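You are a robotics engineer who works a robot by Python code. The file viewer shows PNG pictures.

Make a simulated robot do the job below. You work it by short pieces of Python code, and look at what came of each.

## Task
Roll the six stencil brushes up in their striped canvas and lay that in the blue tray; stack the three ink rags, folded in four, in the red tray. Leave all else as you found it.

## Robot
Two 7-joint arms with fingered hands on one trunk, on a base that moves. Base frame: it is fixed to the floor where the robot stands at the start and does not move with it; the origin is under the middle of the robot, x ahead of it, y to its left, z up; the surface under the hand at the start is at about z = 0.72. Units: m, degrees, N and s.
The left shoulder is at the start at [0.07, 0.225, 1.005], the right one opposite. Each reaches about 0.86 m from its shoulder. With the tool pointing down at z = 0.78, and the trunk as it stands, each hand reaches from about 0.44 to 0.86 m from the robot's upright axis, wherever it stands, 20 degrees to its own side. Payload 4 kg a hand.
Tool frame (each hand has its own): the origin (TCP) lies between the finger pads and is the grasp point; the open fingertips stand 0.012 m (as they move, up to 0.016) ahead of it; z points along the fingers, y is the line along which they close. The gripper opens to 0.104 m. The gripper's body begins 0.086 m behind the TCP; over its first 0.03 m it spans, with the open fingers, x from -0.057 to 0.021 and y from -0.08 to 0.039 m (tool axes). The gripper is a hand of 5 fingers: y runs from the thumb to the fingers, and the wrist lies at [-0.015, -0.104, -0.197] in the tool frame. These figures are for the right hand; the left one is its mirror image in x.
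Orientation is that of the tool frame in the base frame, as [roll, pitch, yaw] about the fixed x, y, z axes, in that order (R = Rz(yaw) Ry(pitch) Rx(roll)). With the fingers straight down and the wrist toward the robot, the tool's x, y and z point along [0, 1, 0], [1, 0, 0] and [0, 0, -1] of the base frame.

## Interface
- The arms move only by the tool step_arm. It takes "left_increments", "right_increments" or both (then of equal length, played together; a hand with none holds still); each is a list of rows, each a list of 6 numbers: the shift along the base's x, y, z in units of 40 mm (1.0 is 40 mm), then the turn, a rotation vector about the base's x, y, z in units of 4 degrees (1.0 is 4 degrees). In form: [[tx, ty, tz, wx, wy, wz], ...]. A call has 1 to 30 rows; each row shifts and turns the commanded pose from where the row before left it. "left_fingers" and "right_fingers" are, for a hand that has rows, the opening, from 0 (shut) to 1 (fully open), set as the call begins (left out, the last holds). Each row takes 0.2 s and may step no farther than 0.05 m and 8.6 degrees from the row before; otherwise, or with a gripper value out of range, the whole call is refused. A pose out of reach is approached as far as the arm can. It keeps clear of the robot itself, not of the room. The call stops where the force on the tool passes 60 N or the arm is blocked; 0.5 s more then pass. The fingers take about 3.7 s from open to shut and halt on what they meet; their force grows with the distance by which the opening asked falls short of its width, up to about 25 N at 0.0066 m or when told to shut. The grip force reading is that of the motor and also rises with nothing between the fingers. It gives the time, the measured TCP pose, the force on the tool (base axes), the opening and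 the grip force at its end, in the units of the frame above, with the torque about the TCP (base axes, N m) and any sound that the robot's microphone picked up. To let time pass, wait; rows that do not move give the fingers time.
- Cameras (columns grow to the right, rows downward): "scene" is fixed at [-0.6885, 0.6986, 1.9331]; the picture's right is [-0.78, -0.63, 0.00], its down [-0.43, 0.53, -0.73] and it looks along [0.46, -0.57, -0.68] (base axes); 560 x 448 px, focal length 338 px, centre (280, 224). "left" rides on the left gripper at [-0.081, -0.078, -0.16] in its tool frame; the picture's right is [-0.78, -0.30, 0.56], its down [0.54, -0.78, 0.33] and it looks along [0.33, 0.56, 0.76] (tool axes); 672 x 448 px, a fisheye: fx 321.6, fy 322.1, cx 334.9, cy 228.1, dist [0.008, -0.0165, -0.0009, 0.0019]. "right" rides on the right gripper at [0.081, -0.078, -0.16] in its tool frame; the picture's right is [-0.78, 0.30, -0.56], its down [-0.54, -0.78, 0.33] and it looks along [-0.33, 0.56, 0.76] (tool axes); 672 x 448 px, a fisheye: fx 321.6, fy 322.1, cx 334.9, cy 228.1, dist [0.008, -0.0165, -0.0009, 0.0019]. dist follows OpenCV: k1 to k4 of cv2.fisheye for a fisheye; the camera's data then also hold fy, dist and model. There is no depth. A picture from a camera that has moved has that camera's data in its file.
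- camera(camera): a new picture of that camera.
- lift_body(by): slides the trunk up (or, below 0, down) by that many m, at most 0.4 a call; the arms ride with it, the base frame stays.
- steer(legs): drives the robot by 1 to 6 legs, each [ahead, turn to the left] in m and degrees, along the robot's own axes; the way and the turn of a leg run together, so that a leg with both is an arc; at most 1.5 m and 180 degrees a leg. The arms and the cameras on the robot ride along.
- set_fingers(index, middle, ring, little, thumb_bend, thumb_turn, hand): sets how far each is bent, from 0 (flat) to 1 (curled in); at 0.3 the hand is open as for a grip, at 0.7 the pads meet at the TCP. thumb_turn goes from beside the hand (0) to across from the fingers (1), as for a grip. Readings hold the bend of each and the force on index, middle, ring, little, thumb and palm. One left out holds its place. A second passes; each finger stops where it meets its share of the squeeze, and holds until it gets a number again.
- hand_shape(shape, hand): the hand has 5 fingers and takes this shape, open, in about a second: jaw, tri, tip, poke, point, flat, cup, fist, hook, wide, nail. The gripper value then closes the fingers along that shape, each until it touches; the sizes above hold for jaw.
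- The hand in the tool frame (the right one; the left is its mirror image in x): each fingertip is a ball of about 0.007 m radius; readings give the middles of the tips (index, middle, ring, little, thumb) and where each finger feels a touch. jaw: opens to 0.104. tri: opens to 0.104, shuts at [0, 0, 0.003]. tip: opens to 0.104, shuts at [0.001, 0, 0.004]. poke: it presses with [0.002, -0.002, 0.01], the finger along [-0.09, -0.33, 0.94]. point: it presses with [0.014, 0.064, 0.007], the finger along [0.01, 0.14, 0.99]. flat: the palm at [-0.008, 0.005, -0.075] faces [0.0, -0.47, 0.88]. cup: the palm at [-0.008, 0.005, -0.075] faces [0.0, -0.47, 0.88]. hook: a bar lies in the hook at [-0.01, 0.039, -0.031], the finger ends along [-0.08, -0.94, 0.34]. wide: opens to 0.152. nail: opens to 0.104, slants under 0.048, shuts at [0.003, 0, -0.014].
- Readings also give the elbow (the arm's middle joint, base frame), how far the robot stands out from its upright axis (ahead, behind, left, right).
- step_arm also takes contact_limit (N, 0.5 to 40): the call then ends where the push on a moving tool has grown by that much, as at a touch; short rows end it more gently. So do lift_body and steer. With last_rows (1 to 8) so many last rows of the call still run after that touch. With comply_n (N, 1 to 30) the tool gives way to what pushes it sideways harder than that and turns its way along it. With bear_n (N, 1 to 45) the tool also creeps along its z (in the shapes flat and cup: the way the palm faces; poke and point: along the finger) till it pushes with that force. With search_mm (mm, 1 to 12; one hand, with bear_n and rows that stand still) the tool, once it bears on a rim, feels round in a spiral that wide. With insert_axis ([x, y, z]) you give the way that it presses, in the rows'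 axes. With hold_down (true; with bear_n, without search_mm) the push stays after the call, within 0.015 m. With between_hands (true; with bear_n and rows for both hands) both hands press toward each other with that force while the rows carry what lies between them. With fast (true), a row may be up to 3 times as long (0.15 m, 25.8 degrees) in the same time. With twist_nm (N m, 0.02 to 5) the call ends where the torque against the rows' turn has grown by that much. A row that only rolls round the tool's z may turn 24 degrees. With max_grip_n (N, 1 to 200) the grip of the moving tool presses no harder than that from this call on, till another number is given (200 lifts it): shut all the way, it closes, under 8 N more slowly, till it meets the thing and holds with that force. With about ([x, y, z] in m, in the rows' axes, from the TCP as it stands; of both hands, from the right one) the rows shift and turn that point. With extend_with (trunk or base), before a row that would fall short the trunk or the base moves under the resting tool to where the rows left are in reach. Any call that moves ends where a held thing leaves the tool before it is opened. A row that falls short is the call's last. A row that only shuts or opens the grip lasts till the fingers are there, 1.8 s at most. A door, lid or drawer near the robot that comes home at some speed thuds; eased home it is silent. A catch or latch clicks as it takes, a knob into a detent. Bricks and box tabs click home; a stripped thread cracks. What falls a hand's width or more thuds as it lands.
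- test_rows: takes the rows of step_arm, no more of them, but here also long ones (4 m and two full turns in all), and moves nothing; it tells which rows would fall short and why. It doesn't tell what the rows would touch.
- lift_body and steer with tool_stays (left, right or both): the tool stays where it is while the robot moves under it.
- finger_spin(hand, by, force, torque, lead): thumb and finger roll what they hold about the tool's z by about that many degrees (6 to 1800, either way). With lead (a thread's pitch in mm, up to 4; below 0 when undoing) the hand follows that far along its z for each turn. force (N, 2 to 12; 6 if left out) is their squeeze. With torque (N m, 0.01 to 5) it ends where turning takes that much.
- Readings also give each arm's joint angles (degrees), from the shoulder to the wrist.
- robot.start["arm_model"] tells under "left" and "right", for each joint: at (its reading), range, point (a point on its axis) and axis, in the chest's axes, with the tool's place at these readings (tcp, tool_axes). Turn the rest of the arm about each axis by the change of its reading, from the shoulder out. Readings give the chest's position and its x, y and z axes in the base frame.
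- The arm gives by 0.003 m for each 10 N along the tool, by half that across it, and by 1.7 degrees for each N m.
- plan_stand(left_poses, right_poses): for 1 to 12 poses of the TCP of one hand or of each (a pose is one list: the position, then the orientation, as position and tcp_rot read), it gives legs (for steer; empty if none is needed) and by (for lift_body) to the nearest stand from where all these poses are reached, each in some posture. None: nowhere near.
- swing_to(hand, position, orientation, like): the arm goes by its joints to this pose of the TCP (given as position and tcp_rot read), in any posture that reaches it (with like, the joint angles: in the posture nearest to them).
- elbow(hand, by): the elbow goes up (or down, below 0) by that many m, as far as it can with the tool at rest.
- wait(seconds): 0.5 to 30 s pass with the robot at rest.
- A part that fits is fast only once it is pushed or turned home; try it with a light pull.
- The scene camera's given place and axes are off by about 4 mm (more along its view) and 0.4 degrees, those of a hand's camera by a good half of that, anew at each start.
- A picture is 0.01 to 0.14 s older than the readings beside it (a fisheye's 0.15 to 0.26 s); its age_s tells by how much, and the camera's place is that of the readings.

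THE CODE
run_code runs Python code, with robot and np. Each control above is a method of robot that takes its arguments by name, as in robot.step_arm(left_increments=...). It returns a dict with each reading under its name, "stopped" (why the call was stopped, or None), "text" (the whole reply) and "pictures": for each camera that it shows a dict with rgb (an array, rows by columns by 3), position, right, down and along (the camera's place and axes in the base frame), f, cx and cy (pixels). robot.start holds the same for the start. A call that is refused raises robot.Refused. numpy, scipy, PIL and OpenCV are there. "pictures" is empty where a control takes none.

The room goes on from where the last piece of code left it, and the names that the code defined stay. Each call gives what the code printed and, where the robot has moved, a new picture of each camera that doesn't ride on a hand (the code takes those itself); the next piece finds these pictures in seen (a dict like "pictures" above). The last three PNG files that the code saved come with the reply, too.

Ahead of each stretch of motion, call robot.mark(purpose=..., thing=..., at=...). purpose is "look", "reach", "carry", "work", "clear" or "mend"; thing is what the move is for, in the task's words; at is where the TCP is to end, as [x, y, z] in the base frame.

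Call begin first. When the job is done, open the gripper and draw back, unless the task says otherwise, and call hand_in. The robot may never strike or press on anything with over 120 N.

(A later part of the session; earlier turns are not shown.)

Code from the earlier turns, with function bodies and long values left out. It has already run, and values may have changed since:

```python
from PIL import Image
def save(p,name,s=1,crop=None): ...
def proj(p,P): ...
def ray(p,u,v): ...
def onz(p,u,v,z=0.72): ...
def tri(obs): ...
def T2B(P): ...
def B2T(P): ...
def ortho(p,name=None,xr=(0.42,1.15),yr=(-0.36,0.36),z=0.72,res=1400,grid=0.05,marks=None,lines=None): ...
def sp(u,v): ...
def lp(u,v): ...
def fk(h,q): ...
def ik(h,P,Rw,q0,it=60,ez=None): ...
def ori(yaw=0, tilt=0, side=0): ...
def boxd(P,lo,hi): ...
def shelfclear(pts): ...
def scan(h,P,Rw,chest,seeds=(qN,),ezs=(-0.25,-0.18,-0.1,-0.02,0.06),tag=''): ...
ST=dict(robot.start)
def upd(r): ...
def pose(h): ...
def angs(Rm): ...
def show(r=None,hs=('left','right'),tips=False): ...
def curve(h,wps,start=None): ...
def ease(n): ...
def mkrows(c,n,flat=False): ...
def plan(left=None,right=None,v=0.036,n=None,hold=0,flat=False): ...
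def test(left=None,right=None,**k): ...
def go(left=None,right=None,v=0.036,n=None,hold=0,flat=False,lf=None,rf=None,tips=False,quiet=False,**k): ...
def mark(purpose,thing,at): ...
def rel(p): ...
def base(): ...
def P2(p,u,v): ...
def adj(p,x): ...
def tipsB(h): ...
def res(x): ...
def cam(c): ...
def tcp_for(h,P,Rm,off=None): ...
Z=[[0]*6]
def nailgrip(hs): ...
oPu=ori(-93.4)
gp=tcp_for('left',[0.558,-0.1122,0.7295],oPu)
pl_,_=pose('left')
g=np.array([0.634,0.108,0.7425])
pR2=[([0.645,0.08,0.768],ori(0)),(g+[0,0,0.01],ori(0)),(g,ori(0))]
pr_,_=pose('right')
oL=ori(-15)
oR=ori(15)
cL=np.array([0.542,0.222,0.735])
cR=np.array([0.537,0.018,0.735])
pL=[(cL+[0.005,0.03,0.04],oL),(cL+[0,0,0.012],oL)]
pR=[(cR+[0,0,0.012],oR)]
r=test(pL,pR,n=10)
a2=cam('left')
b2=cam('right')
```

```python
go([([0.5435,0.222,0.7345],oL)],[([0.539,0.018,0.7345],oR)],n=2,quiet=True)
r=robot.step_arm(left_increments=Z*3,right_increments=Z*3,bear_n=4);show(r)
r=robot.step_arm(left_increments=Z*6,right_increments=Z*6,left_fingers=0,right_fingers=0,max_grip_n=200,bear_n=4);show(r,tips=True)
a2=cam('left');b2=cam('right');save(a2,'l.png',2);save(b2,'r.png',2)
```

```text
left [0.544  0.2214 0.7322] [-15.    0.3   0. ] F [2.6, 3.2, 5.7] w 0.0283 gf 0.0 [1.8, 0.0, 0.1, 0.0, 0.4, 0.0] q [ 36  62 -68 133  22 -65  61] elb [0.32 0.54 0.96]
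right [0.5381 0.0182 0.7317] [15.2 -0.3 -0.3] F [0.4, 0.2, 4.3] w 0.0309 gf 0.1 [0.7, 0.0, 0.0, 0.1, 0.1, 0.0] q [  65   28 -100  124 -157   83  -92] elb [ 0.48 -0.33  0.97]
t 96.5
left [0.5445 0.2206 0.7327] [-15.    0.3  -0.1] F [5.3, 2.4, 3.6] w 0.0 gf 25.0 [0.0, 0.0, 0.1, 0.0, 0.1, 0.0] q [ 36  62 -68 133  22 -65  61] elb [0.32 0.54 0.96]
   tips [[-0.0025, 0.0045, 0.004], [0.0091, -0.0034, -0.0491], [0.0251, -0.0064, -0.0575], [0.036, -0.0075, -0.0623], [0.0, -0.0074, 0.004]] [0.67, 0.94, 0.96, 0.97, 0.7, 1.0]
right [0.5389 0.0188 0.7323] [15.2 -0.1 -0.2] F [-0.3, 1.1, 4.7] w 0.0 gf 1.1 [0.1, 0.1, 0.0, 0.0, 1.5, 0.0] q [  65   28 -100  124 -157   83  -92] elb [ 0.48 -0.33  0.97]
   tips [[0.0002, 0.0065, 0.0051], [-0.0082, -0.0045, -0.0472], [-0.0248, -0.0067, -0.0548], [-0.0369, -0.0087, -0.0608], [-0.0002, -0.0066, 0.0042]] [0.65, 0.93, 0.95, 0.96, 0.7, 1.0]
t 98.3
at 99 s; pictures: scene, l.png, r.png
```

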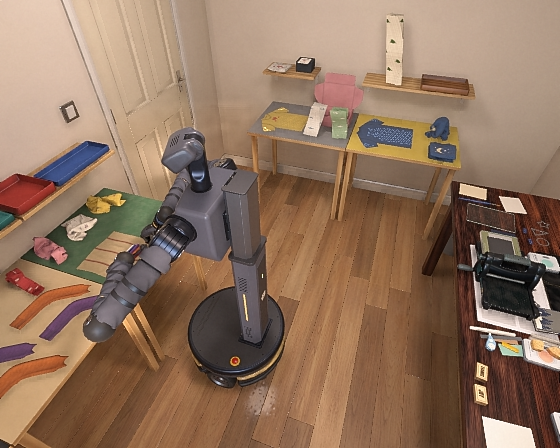

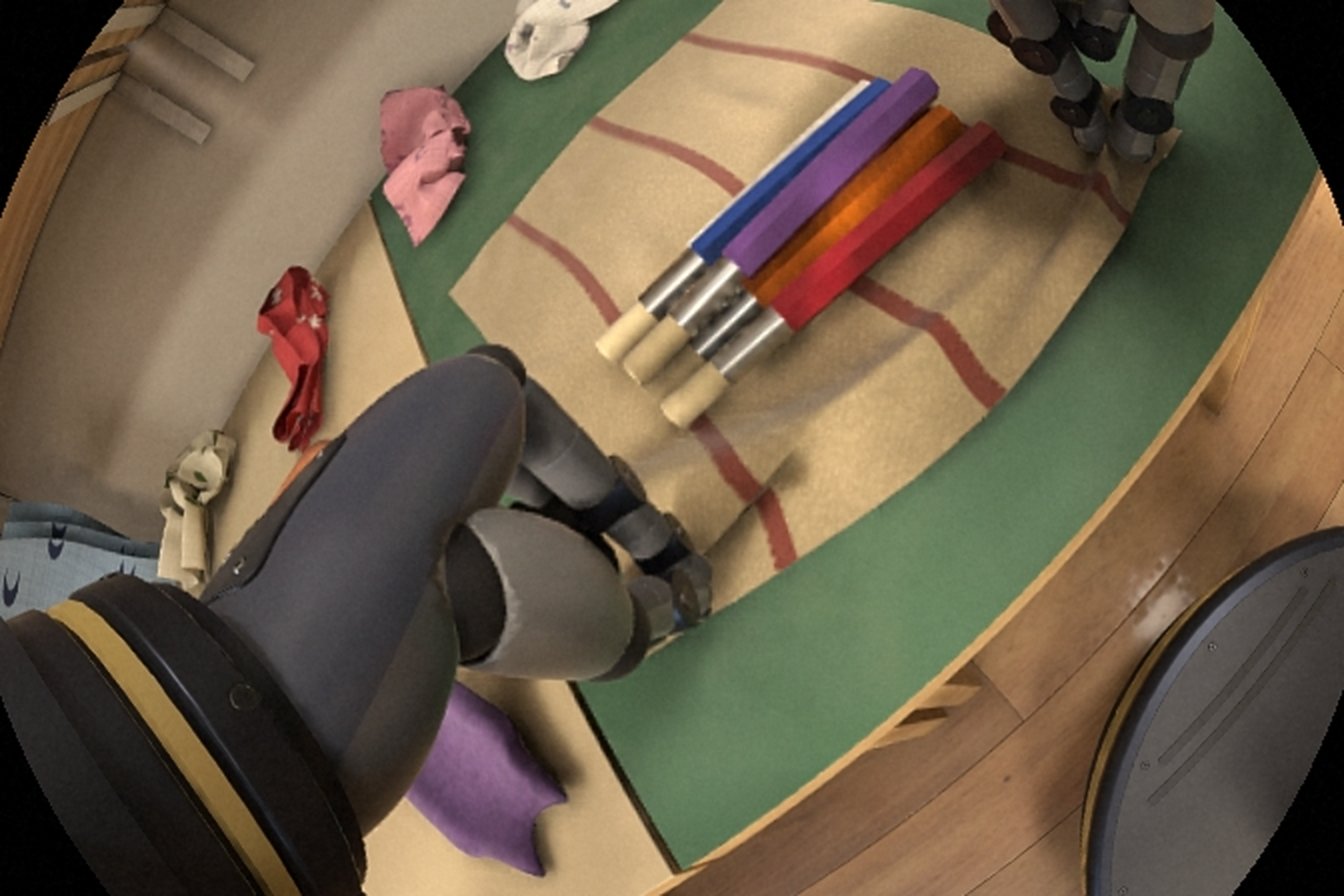

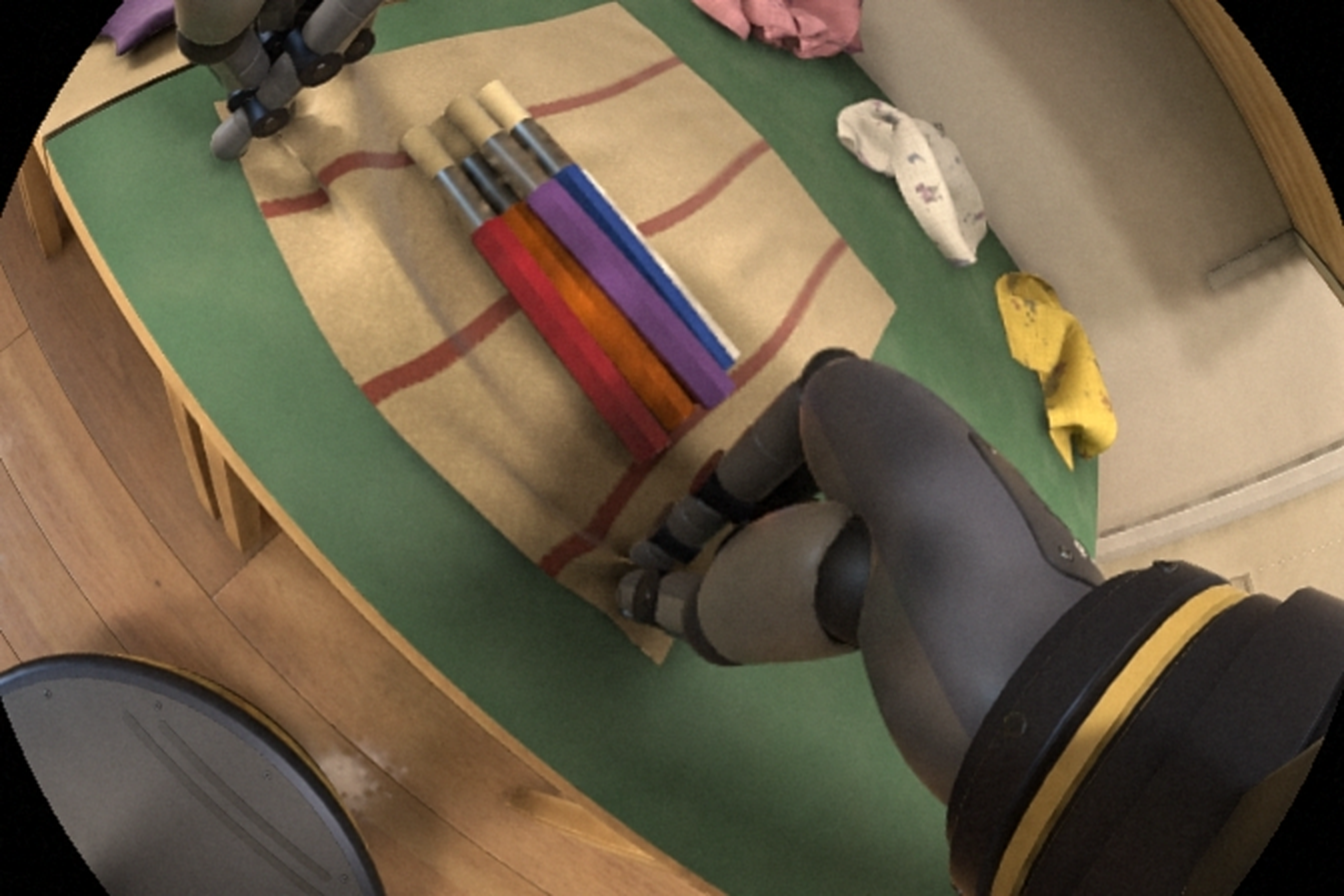

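```python
a2=cam('left');b2=cam('right')
def side(ims,name):
    W=sum(i.width for i in ims);H=max(i.height for i in ims);o=Image.new('RGB',(W,H));x=0
    for i in ims:o.paste(i,(x,0));x+=i.width
    o.save(name)
def crop(p,box,s): 
    im=Image.fromarray(p['rgb']).crop(box);return im.resize((int(im.width*s),int(im.height*s)),Image.LANCZOS)
side([crop(a2,(290,210,410,340),6),crop(b2,(80,10,200,130),6)],'l.png')
side([crop(b2,(255,230,375,350),6),crop(a2,(500,10,620,130),6)],'r.png')
r=robot.camera(camera='left');print(r['text'])
```

```text
taken
at 103 s; pictures: l.png, r.png
```

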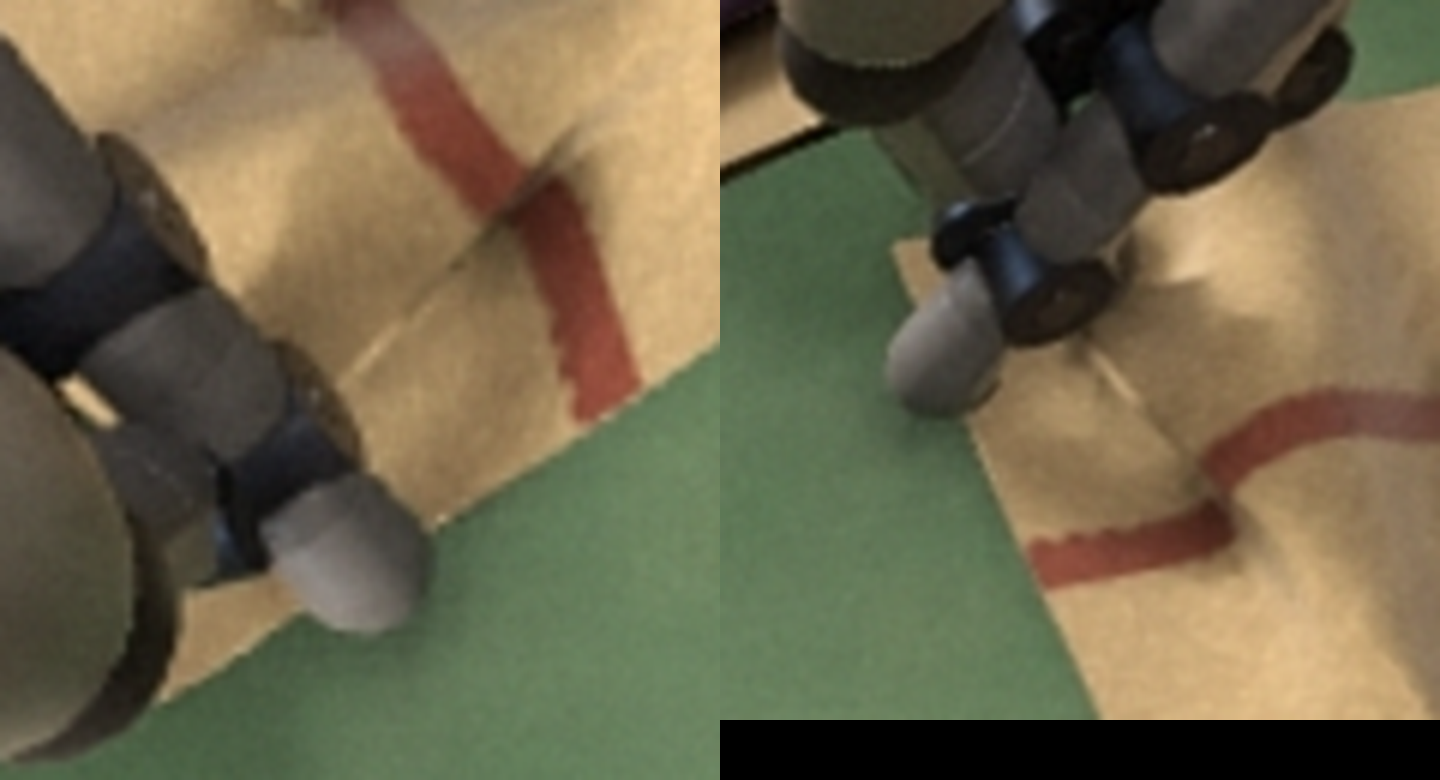

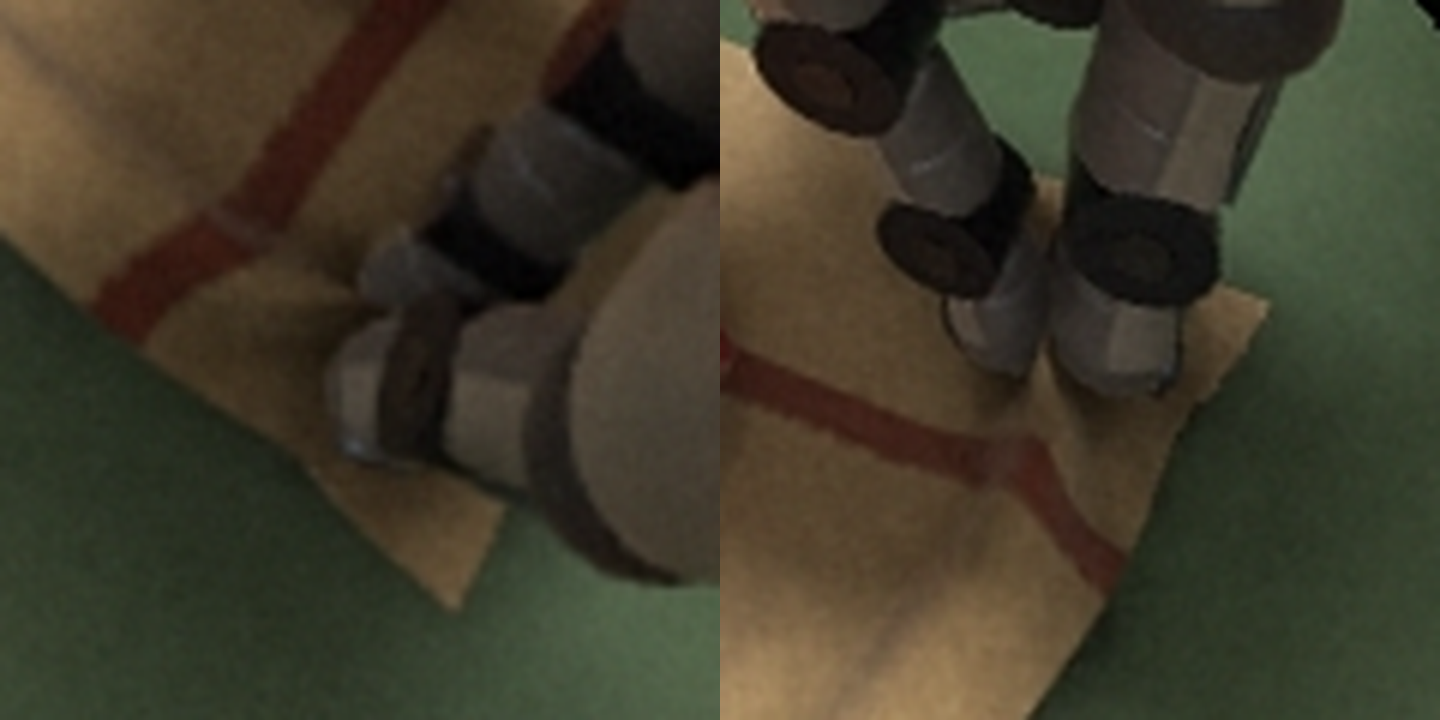

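```python
pl_,_=pose('left');pr_,_=pose('right')
mark('work','near edge of the striped canvas',pr_+[0,0,0.014])
go([(pl_+[0,0,0.014],oL)],[(pr_+[0,0,0.014],oR)],n=2,tips=True)
a2=cam('left');b2=cam('right')
side([crop(a2,(270,190,430,350),4.5),crop(b2,(60,0,220,160),4.5)],'l.png')
side([crop(b2,(235,210,395,370),4.5),crop(a2,(480,0,640,160),4.5)],'r.png')
```

```text
left [0.5438 0.2222 0.7425] [-15.  -0.  -0.] F [5.0, 2.9, -6.8] w 0.0 gf 25.2 [0.0, 0.1, 0.0, 0.1, 0.0, 0.0] q [ 37  63 -68 134  24 -66  61] elb [0.32 0.54 0.97]
   tips [[-0.0046, -0.0123, -0.0017], [0.0095, -0.0007, -0.0563], [0.0247, -0.0038, -0.0655], [0.0379, -0.0062, -0.07], [0.0064, 0.0063, -0.0023]] [0.75, 0.99, 1.0, 1.0, 0.73, 1.0]
right [0.5391 0.0179 0.7443] [14.8 -0.3 -0.2] F [0.1, 0.1, -2.0] w 0.0 gf 24.7 [0.0, 0.1, 0.0, 0.0, 0.1, 0.0] q [  66   28  -99  126 -156   84  -92] elb [ 0.48 -0.33  0.97]
   tips [[0.0002, 0.0065, 0.0051], [-0.0084, -0.0028, -0.059], [-0.0252, -0.0051, -0.0643], [-0.0374, -0.0057, -0.0702], [0.0006, -0.0055, 0.0038]] [0.65, 1.0, 1.0, 1.0, 0.7, 1.0]
t 104.1
at 105 s; pictures: scene, l.png, r.png
```

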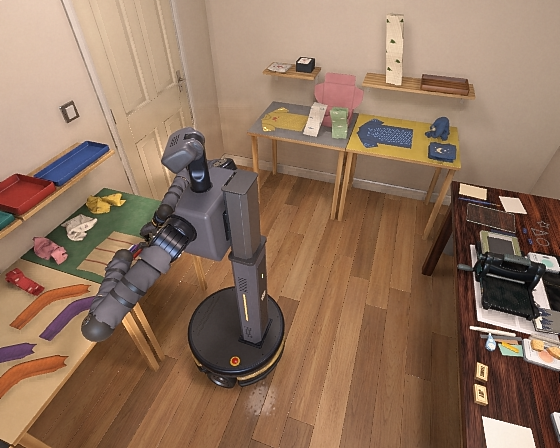

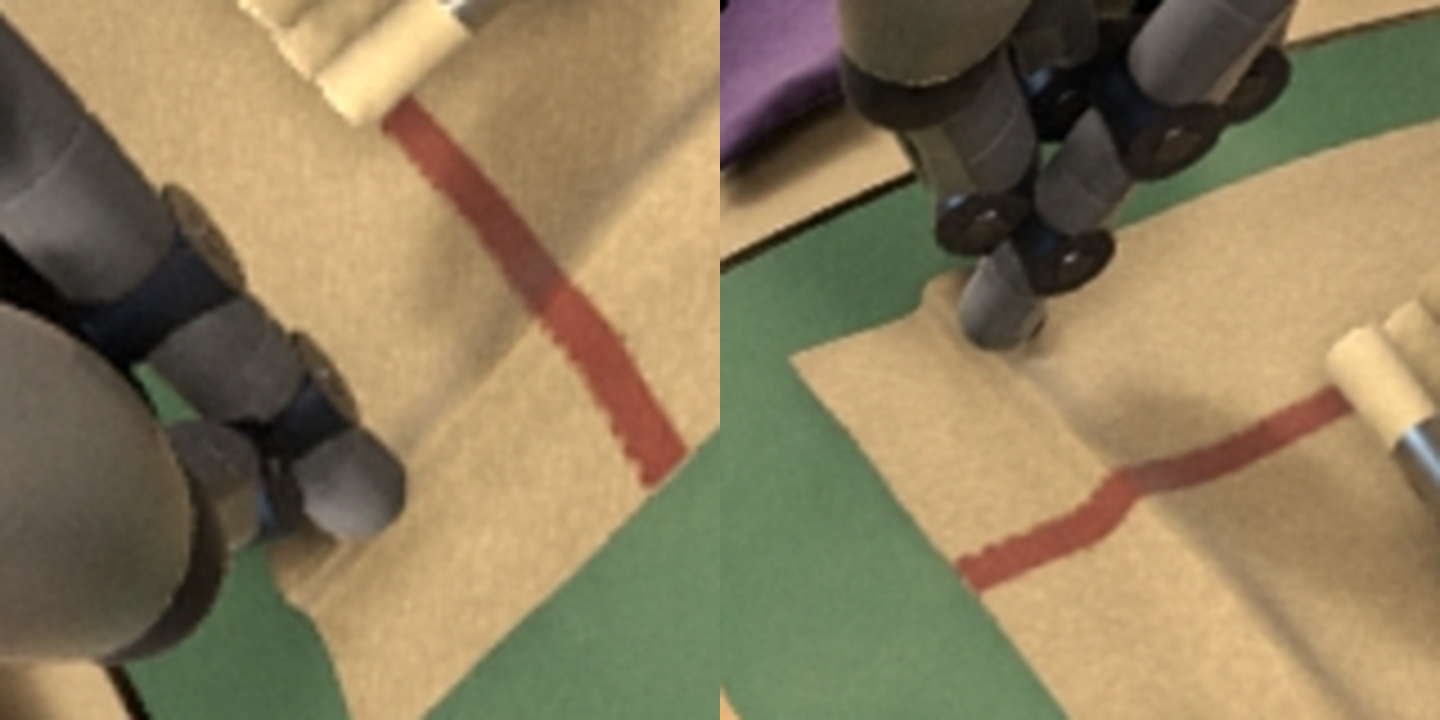

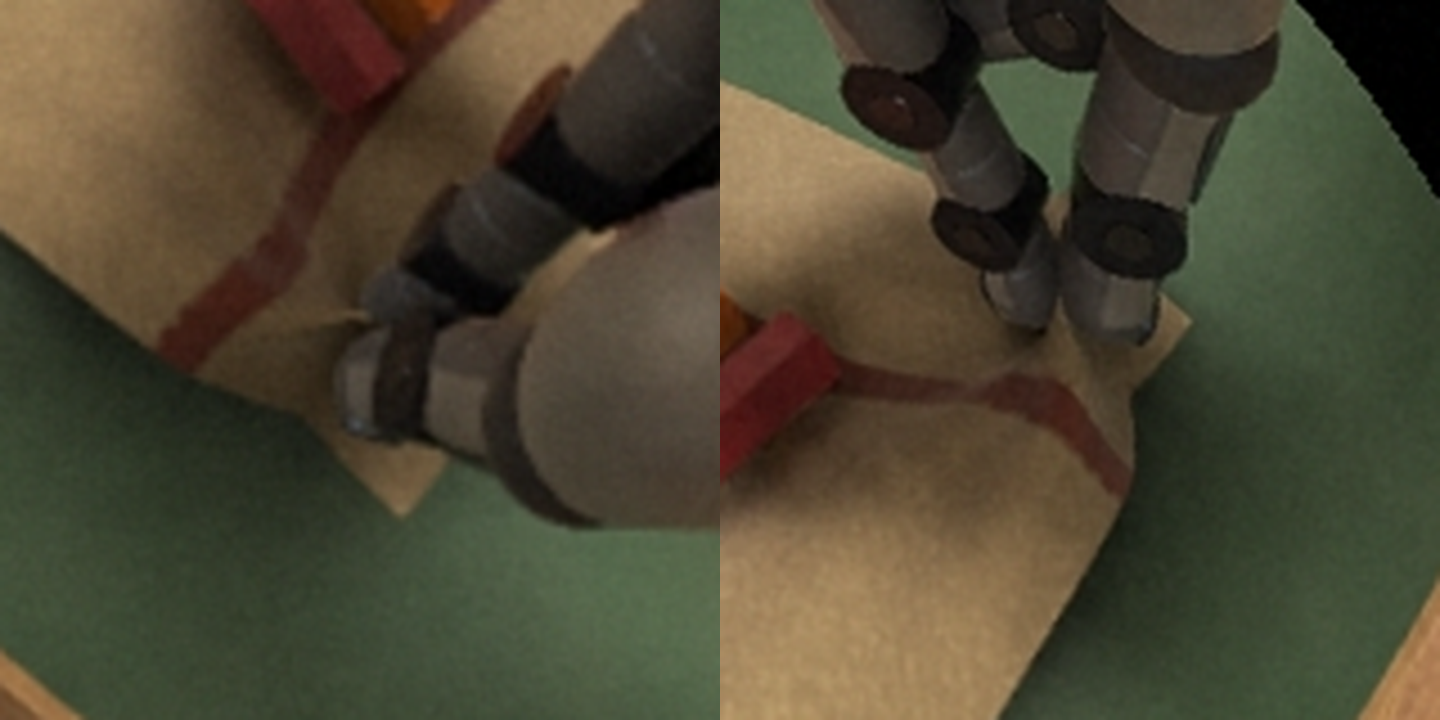

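```python
mark('mend','near edge of the striped canvas',[0.541,0.222,0.732])
r=robot.step_arm(left_increments=Z*1,right_increments=Z*1,left_fingers=0.28,max_grip_n=7);show(r,tips=True)
a2=cam('left');b2=cam('right');ortho(a2,'ol.png',xr=(0.46,0.68),yr=(-0.05,0.3),z=0.7215,res=2800,grid=0.02);ortho(b2,'or.png',xr=(0.46,0.68),yr=(-0.05,0.3),z=0.7215,res=2800,grid=0.02)
```

```text
left [0.5439 0.2221 0.7424] [-15.    0.1  -0.1] F [4.6, 4.1, -6.0] w 0.0304 gf 0.1 [0.1, 0.0, 0.0, 0.0, 0.0, 0.0] q [ 37  63 -68 134  24 -66  61] elb [0.32 0.54 0.97]
   tips [[-0.0003, 0.0206, 0.0038], [0.0091, -0.0032, -0.0469], [0.0252, -0.0072, -0.0551], [0.0362, -0.0079, -0.0614], [0.0008, -0.0232, 0.0031]] [0.58, 0.93, 0.95, 0.96, 0.58, 1.0]
right [0.5391 0.0178 0.744 ] [14.8 -0.3 -0.3] F [0.3, -0.3, -1.5] w 0.0 gf 7.3 [0.0, 0.0, 0.0, 0.1, 0.1, 0.1] q [  66   28  -99  126 -156   84  -92] elb [ 0.48 -0.33  0.97]
   tips [[0.0065, -0.0008, 0.0029], [-0.0084, -0.0028, -0.059], [-0.0252, -0.0051, -0.0643], [-0.0374, -0.0057, -0.0702], [-0.0058, -0.0013, 0.0032]] [0.71, 1.0, 1.0, 1.0, 0.7, 1.0]
t 106.8
at 107 s; pictures: scene, ol.png, or.png
```

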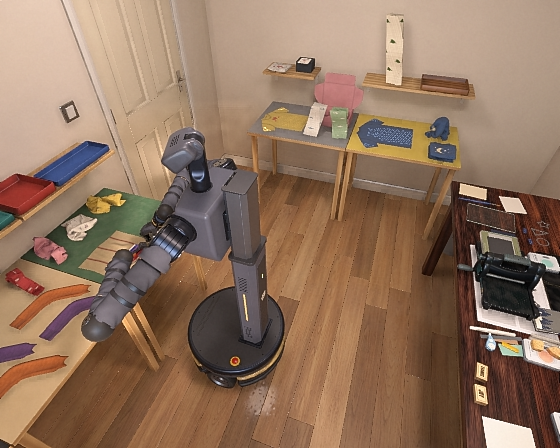

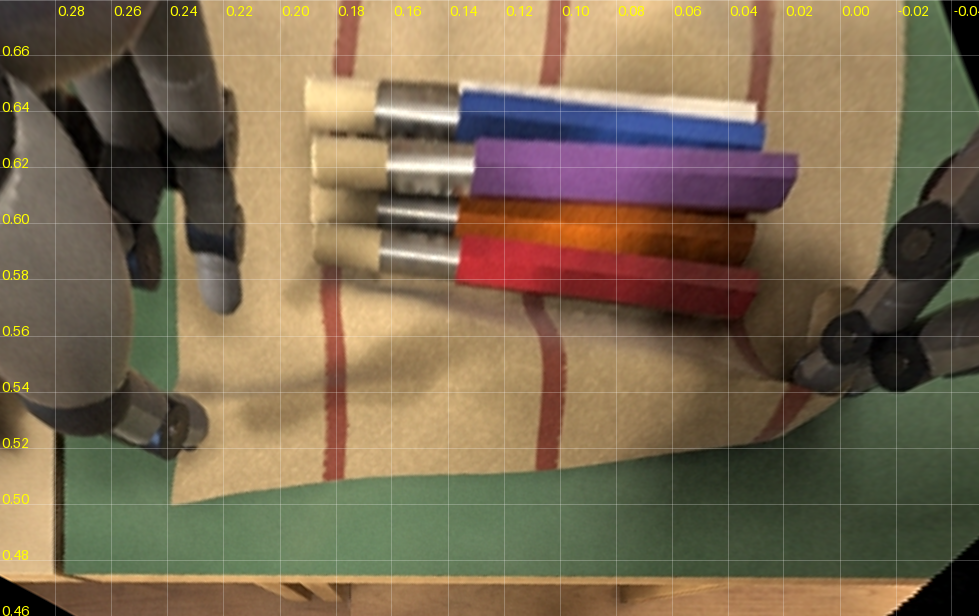

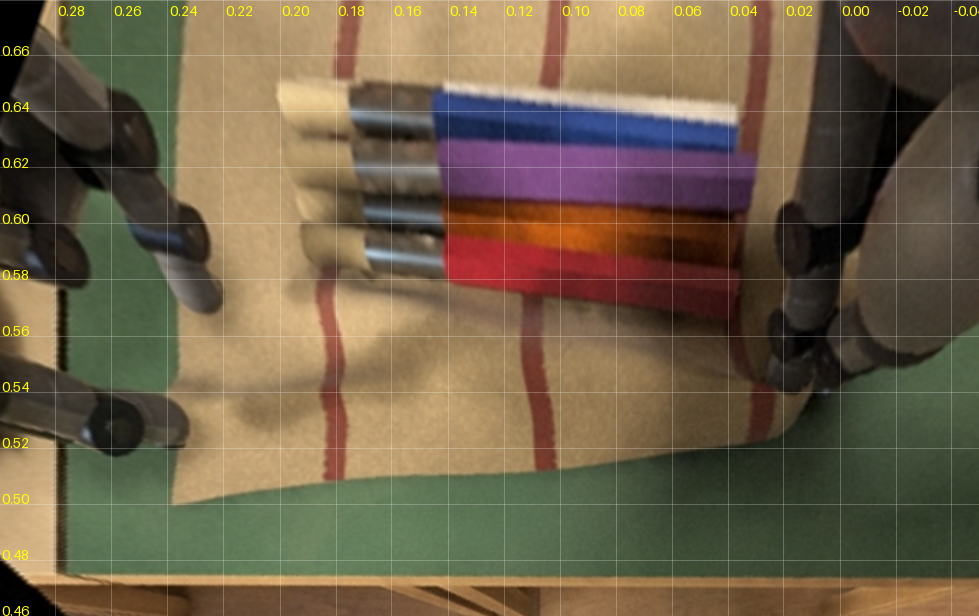

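```python
side([crop(b2,(235,210,395,370),4.5),crop(a2,(480,0,640,160),4.5)],'r0.png')
upd(robot.hand_shape(shape='tri',hand='left'))
go([([0.532,0.209,0.738],oL)],n=8,lf=0.28,quiet=True)
go([([0.532,0.209,0.734],oL)],n=1,quiet=True)
r=robot.step_arm(left_increments=Z*3,bear_n=3);show(r,['left'])
r=robot.step_arm(left_increments=Z*6,left_fingers=0,max_grip_n=8,bear_n=3);show(r,tips=True)
a2=cam('left');b2=cam('right')
side([crop(a2,(270,190,430,350),4.5),crop(b2,(60,0,220,160),4.5)],'l.png')
side([crop(b2,(235,210,395,370),4.5),crop(a2,(480,0,640,160),4.5)],'r.png')
```

```text
left [0.532  0.2085 0.732 ] [-15.   -0.1   0.4] F [3.6, 4.3, 7.3] w 0.0293 gf 0.0 [0.1, 0.0, 0.0, 0.0, 1.8, 0.0] q [ 35  60 -69 135  20 -69  62] elb [0.32 0.54 0.95]
t 111.8
left [0.5327 0.2082 0.7334] [-15.   -0.    0.2] F [5.0, 2.5, 2.5] w 0.0 gf 5.5 [0.0, 0.1, 0.1, 0.1, 0.0, 0.0] q [ 35  60 -69 135  20 -69  62] elb [0.32 0.54 0.95]
   tips [[-0.0099, 0.0007, 0.0031], [0.0084, 0.0026, 0.0052], [0.0252, -0.007, -0.0558], [0.0362, -0.0079, -0.0614], [-0.0013, -0.0066, 0.0039]] [0.71, 0.71, 0.95, 0.96, 0.7, 1.0]
right [0.5386 0.0175 0.7445] [14.7 -0.3 -0.2] F [1.9, 0.1, -1.1] w 0.0 gf 7.2 [0.0, 0.0, 0.0, 0.1, 0.0, 0.1] q [  66   28  -99  126 -156   84  -92] elb [ 0.48 -0.33  0.97]
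   tips [[0.0058, -0.0026, 0.0031], [-0.0088, -0.0012, -0.0597], [-0.0252, -0.0051, -0.0643], [-0.0374, -0.0057, -0.0702], [-0.0067, -0.0015, 0.0028]] [0.71, 1.0, 1.0, 1.0, 0.7, 1.0]
t 113.5
at 114 s; pictures: scene, r0.png, l.png, r.png
```

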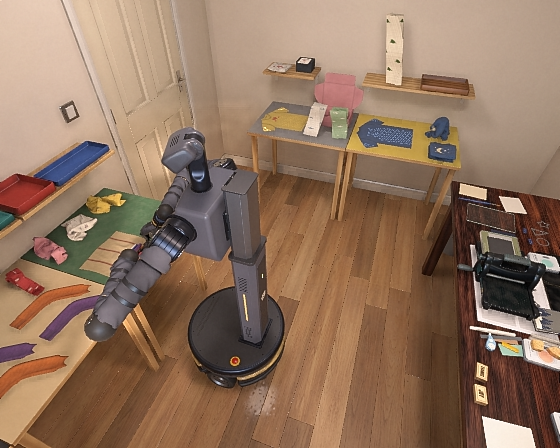

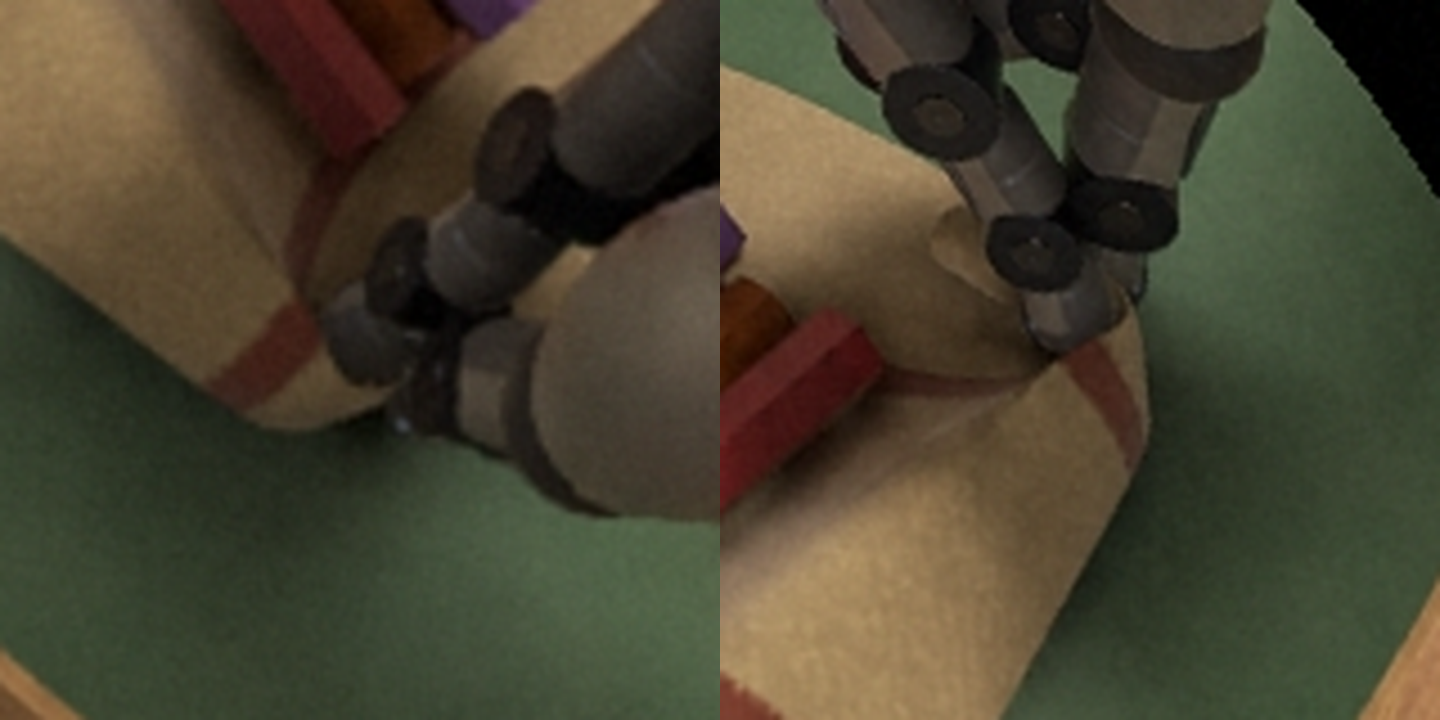

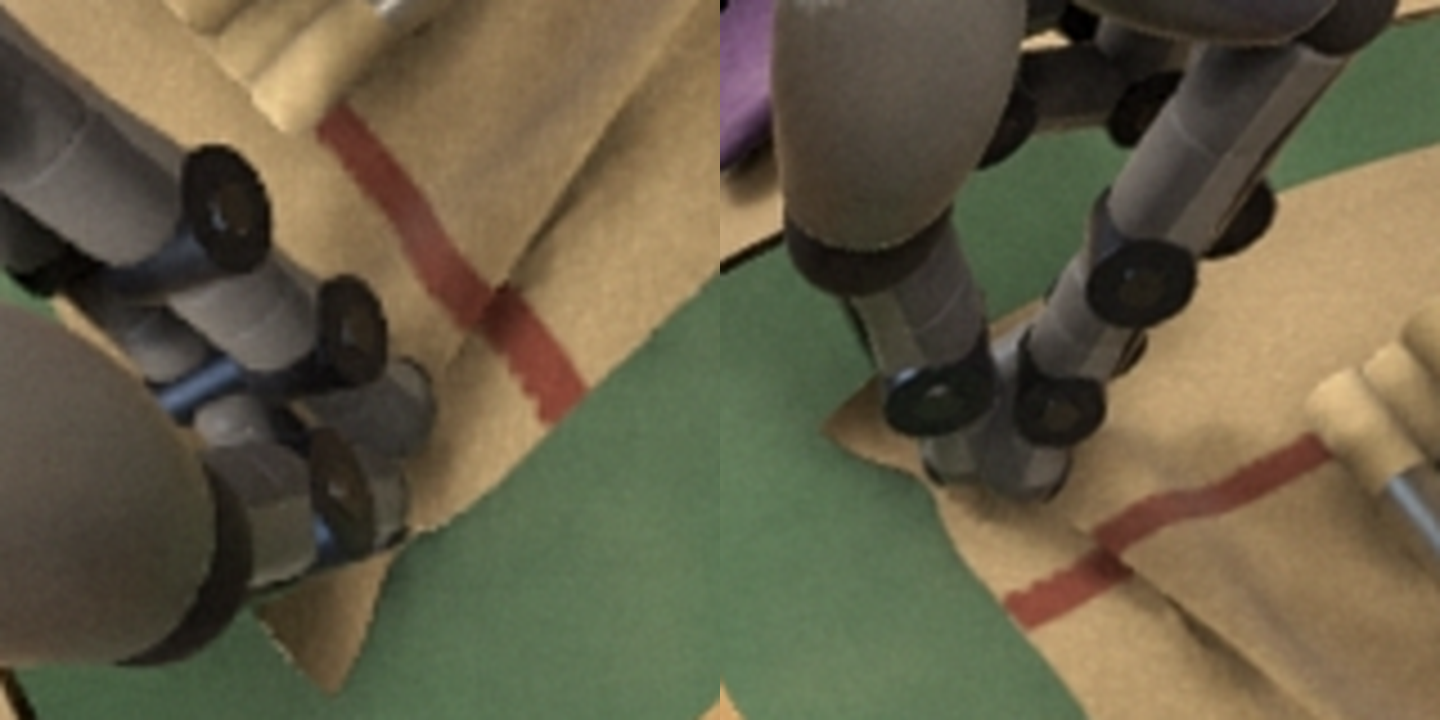

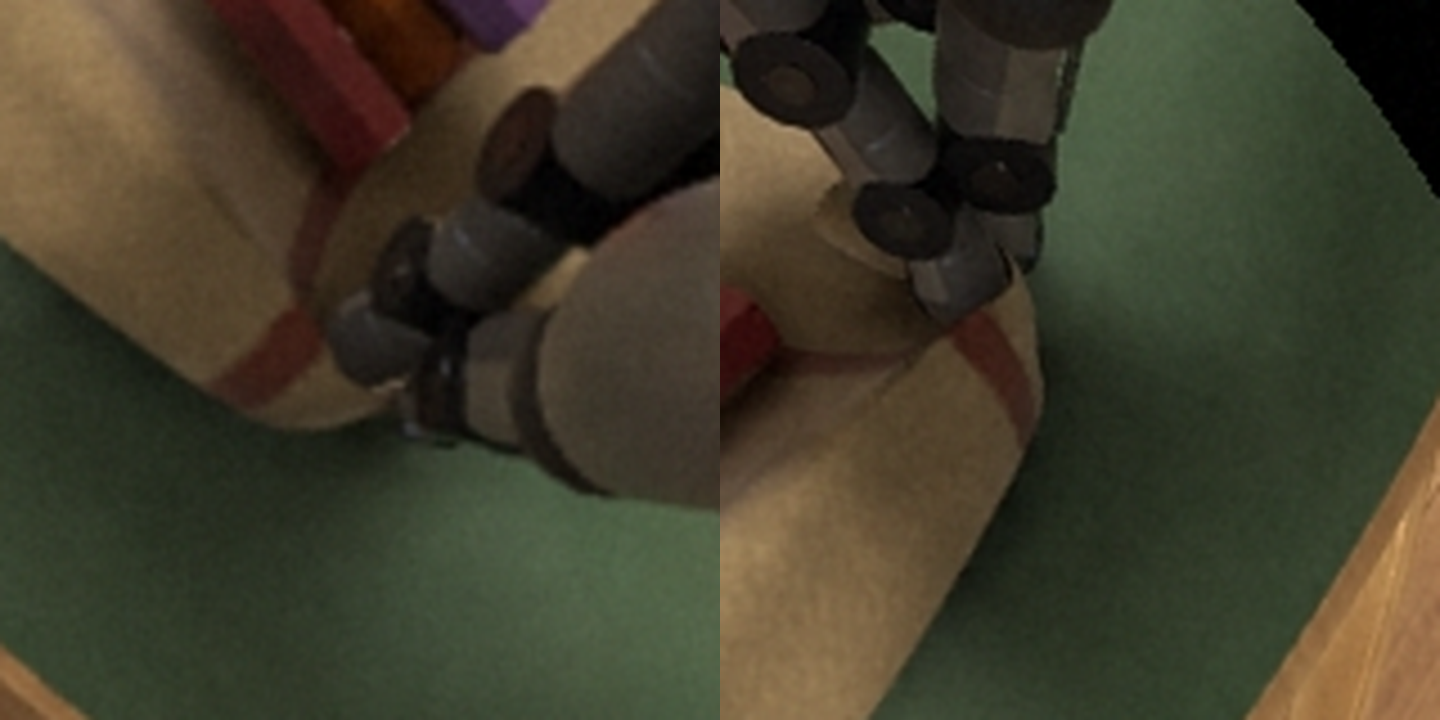

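```python
mark('work','striped canvas',[0.62,0.018,0.765])
go([([0.538,0.209,0.755],oL),([0.562,0.21,0.775],oL)],[([0.544,0.017,0.757],oR),([0.558,0.016,0.769],oR)],v=0.015)
a2=cam('left');b2=cam('right');save(a2,'l.png',2);save(b2,'r.png',2)
```

```text
left [0.5612 0.2109 0.7721] [-15.   -0.4   0.1] F [3.2, 2.1, -3.2] w 0.0 gf 9.1 [0.0, 0.0, 0.0, 0.0, 0.0, 0.0] q [ 42  60 -65 134  31 -72  58] elb [0.34 0.54 0.96]
right [0.558  0.0161 0.7695] [15.1  0.2  0.1] F [-1.0, 0.9, -1.1] w 0.0 gf 6.9 [0.0, 0.0, 0.0, 0.1, 0.0, 0.0] q [  70   29  -97  125 -151   83  -94] elb [ 0.48 -0.33  0.99]
t 115.5
at 116 s; pictures: scene, l.png, r.png
```

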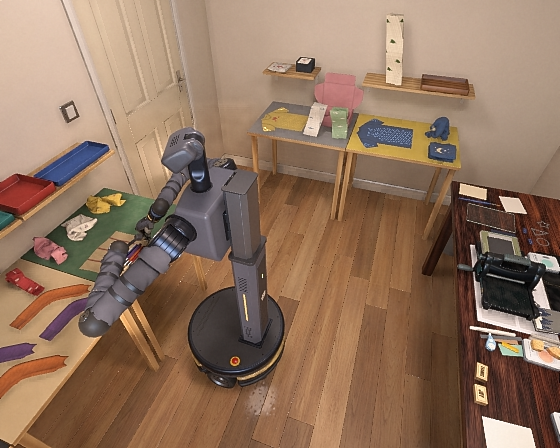

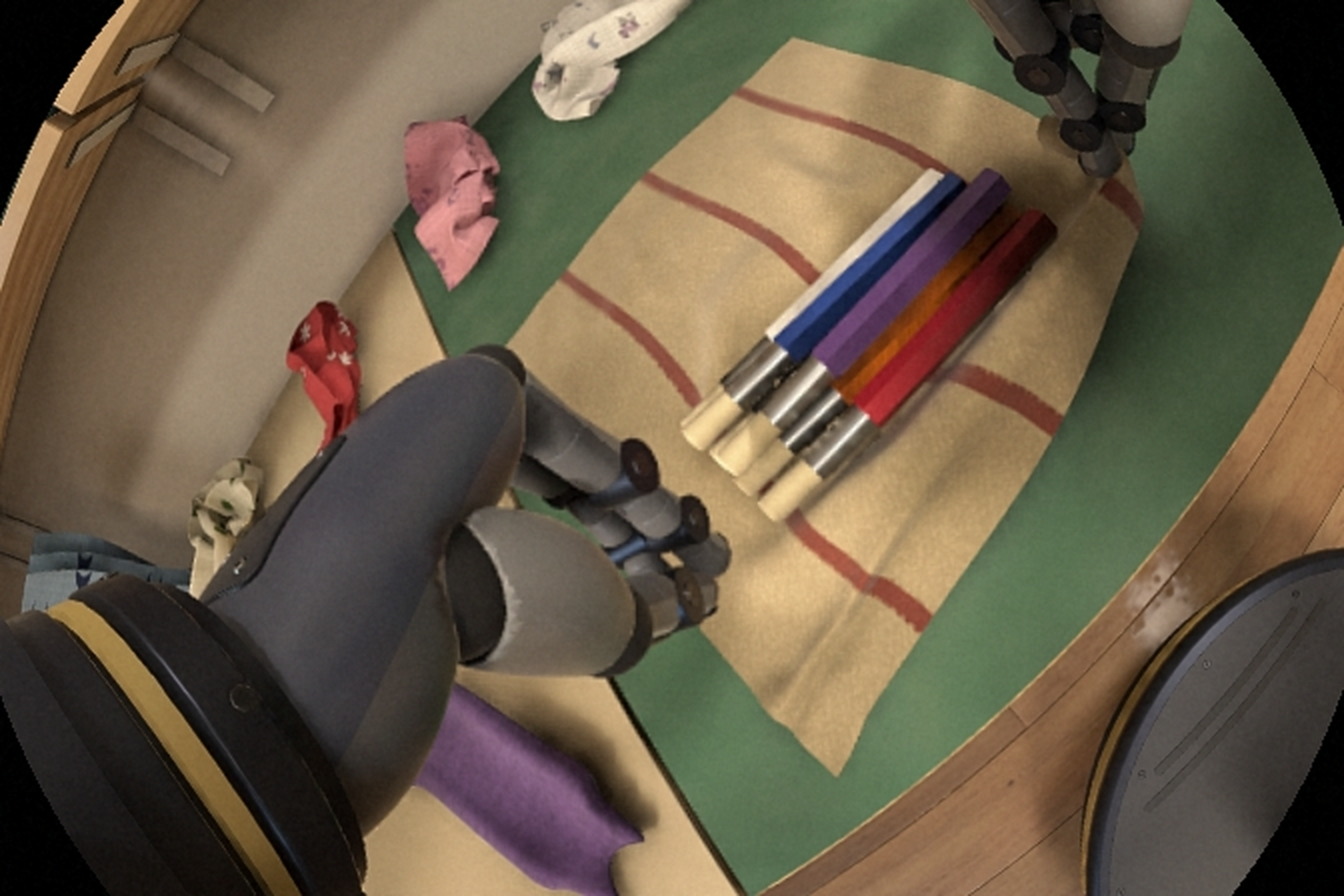

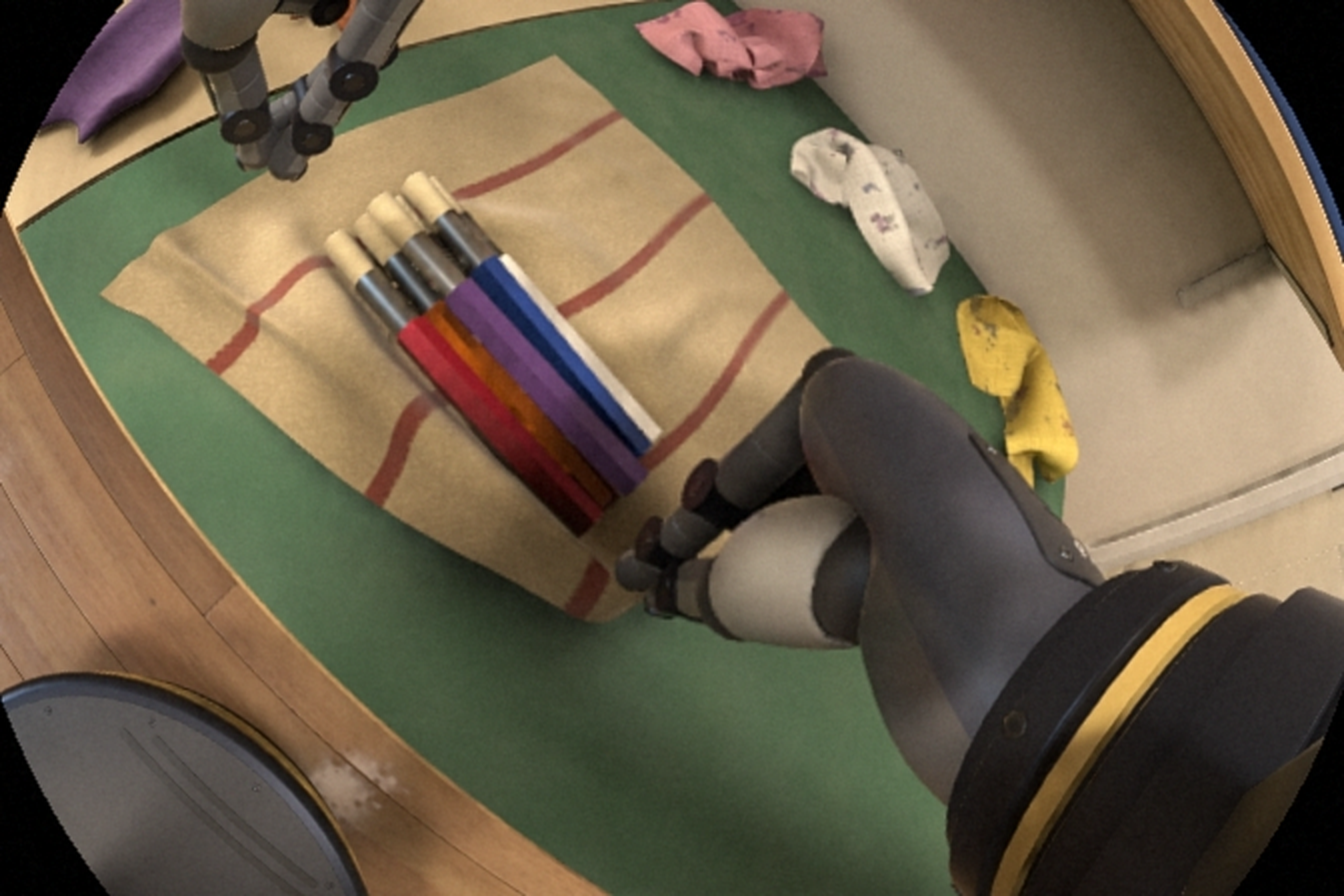

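```python
ortho(a2,'ol.png',xr=(0.46,0.84),yr=(-0.06,0.3),z=0.7215,res=2600,grid=0.02);ortho(b2,'or.png',xr=(0.46,0.84),yr=(-0.06,0.3),z=0.7215,res=2600,grid=0.02)
side([crop(b2,(235,210,395,370),4.5),crop(a2,(480,10,640,170),4.5)],'r.png')
```

```text
at 116 s; pictures: ol.png, or.png, r.png
```

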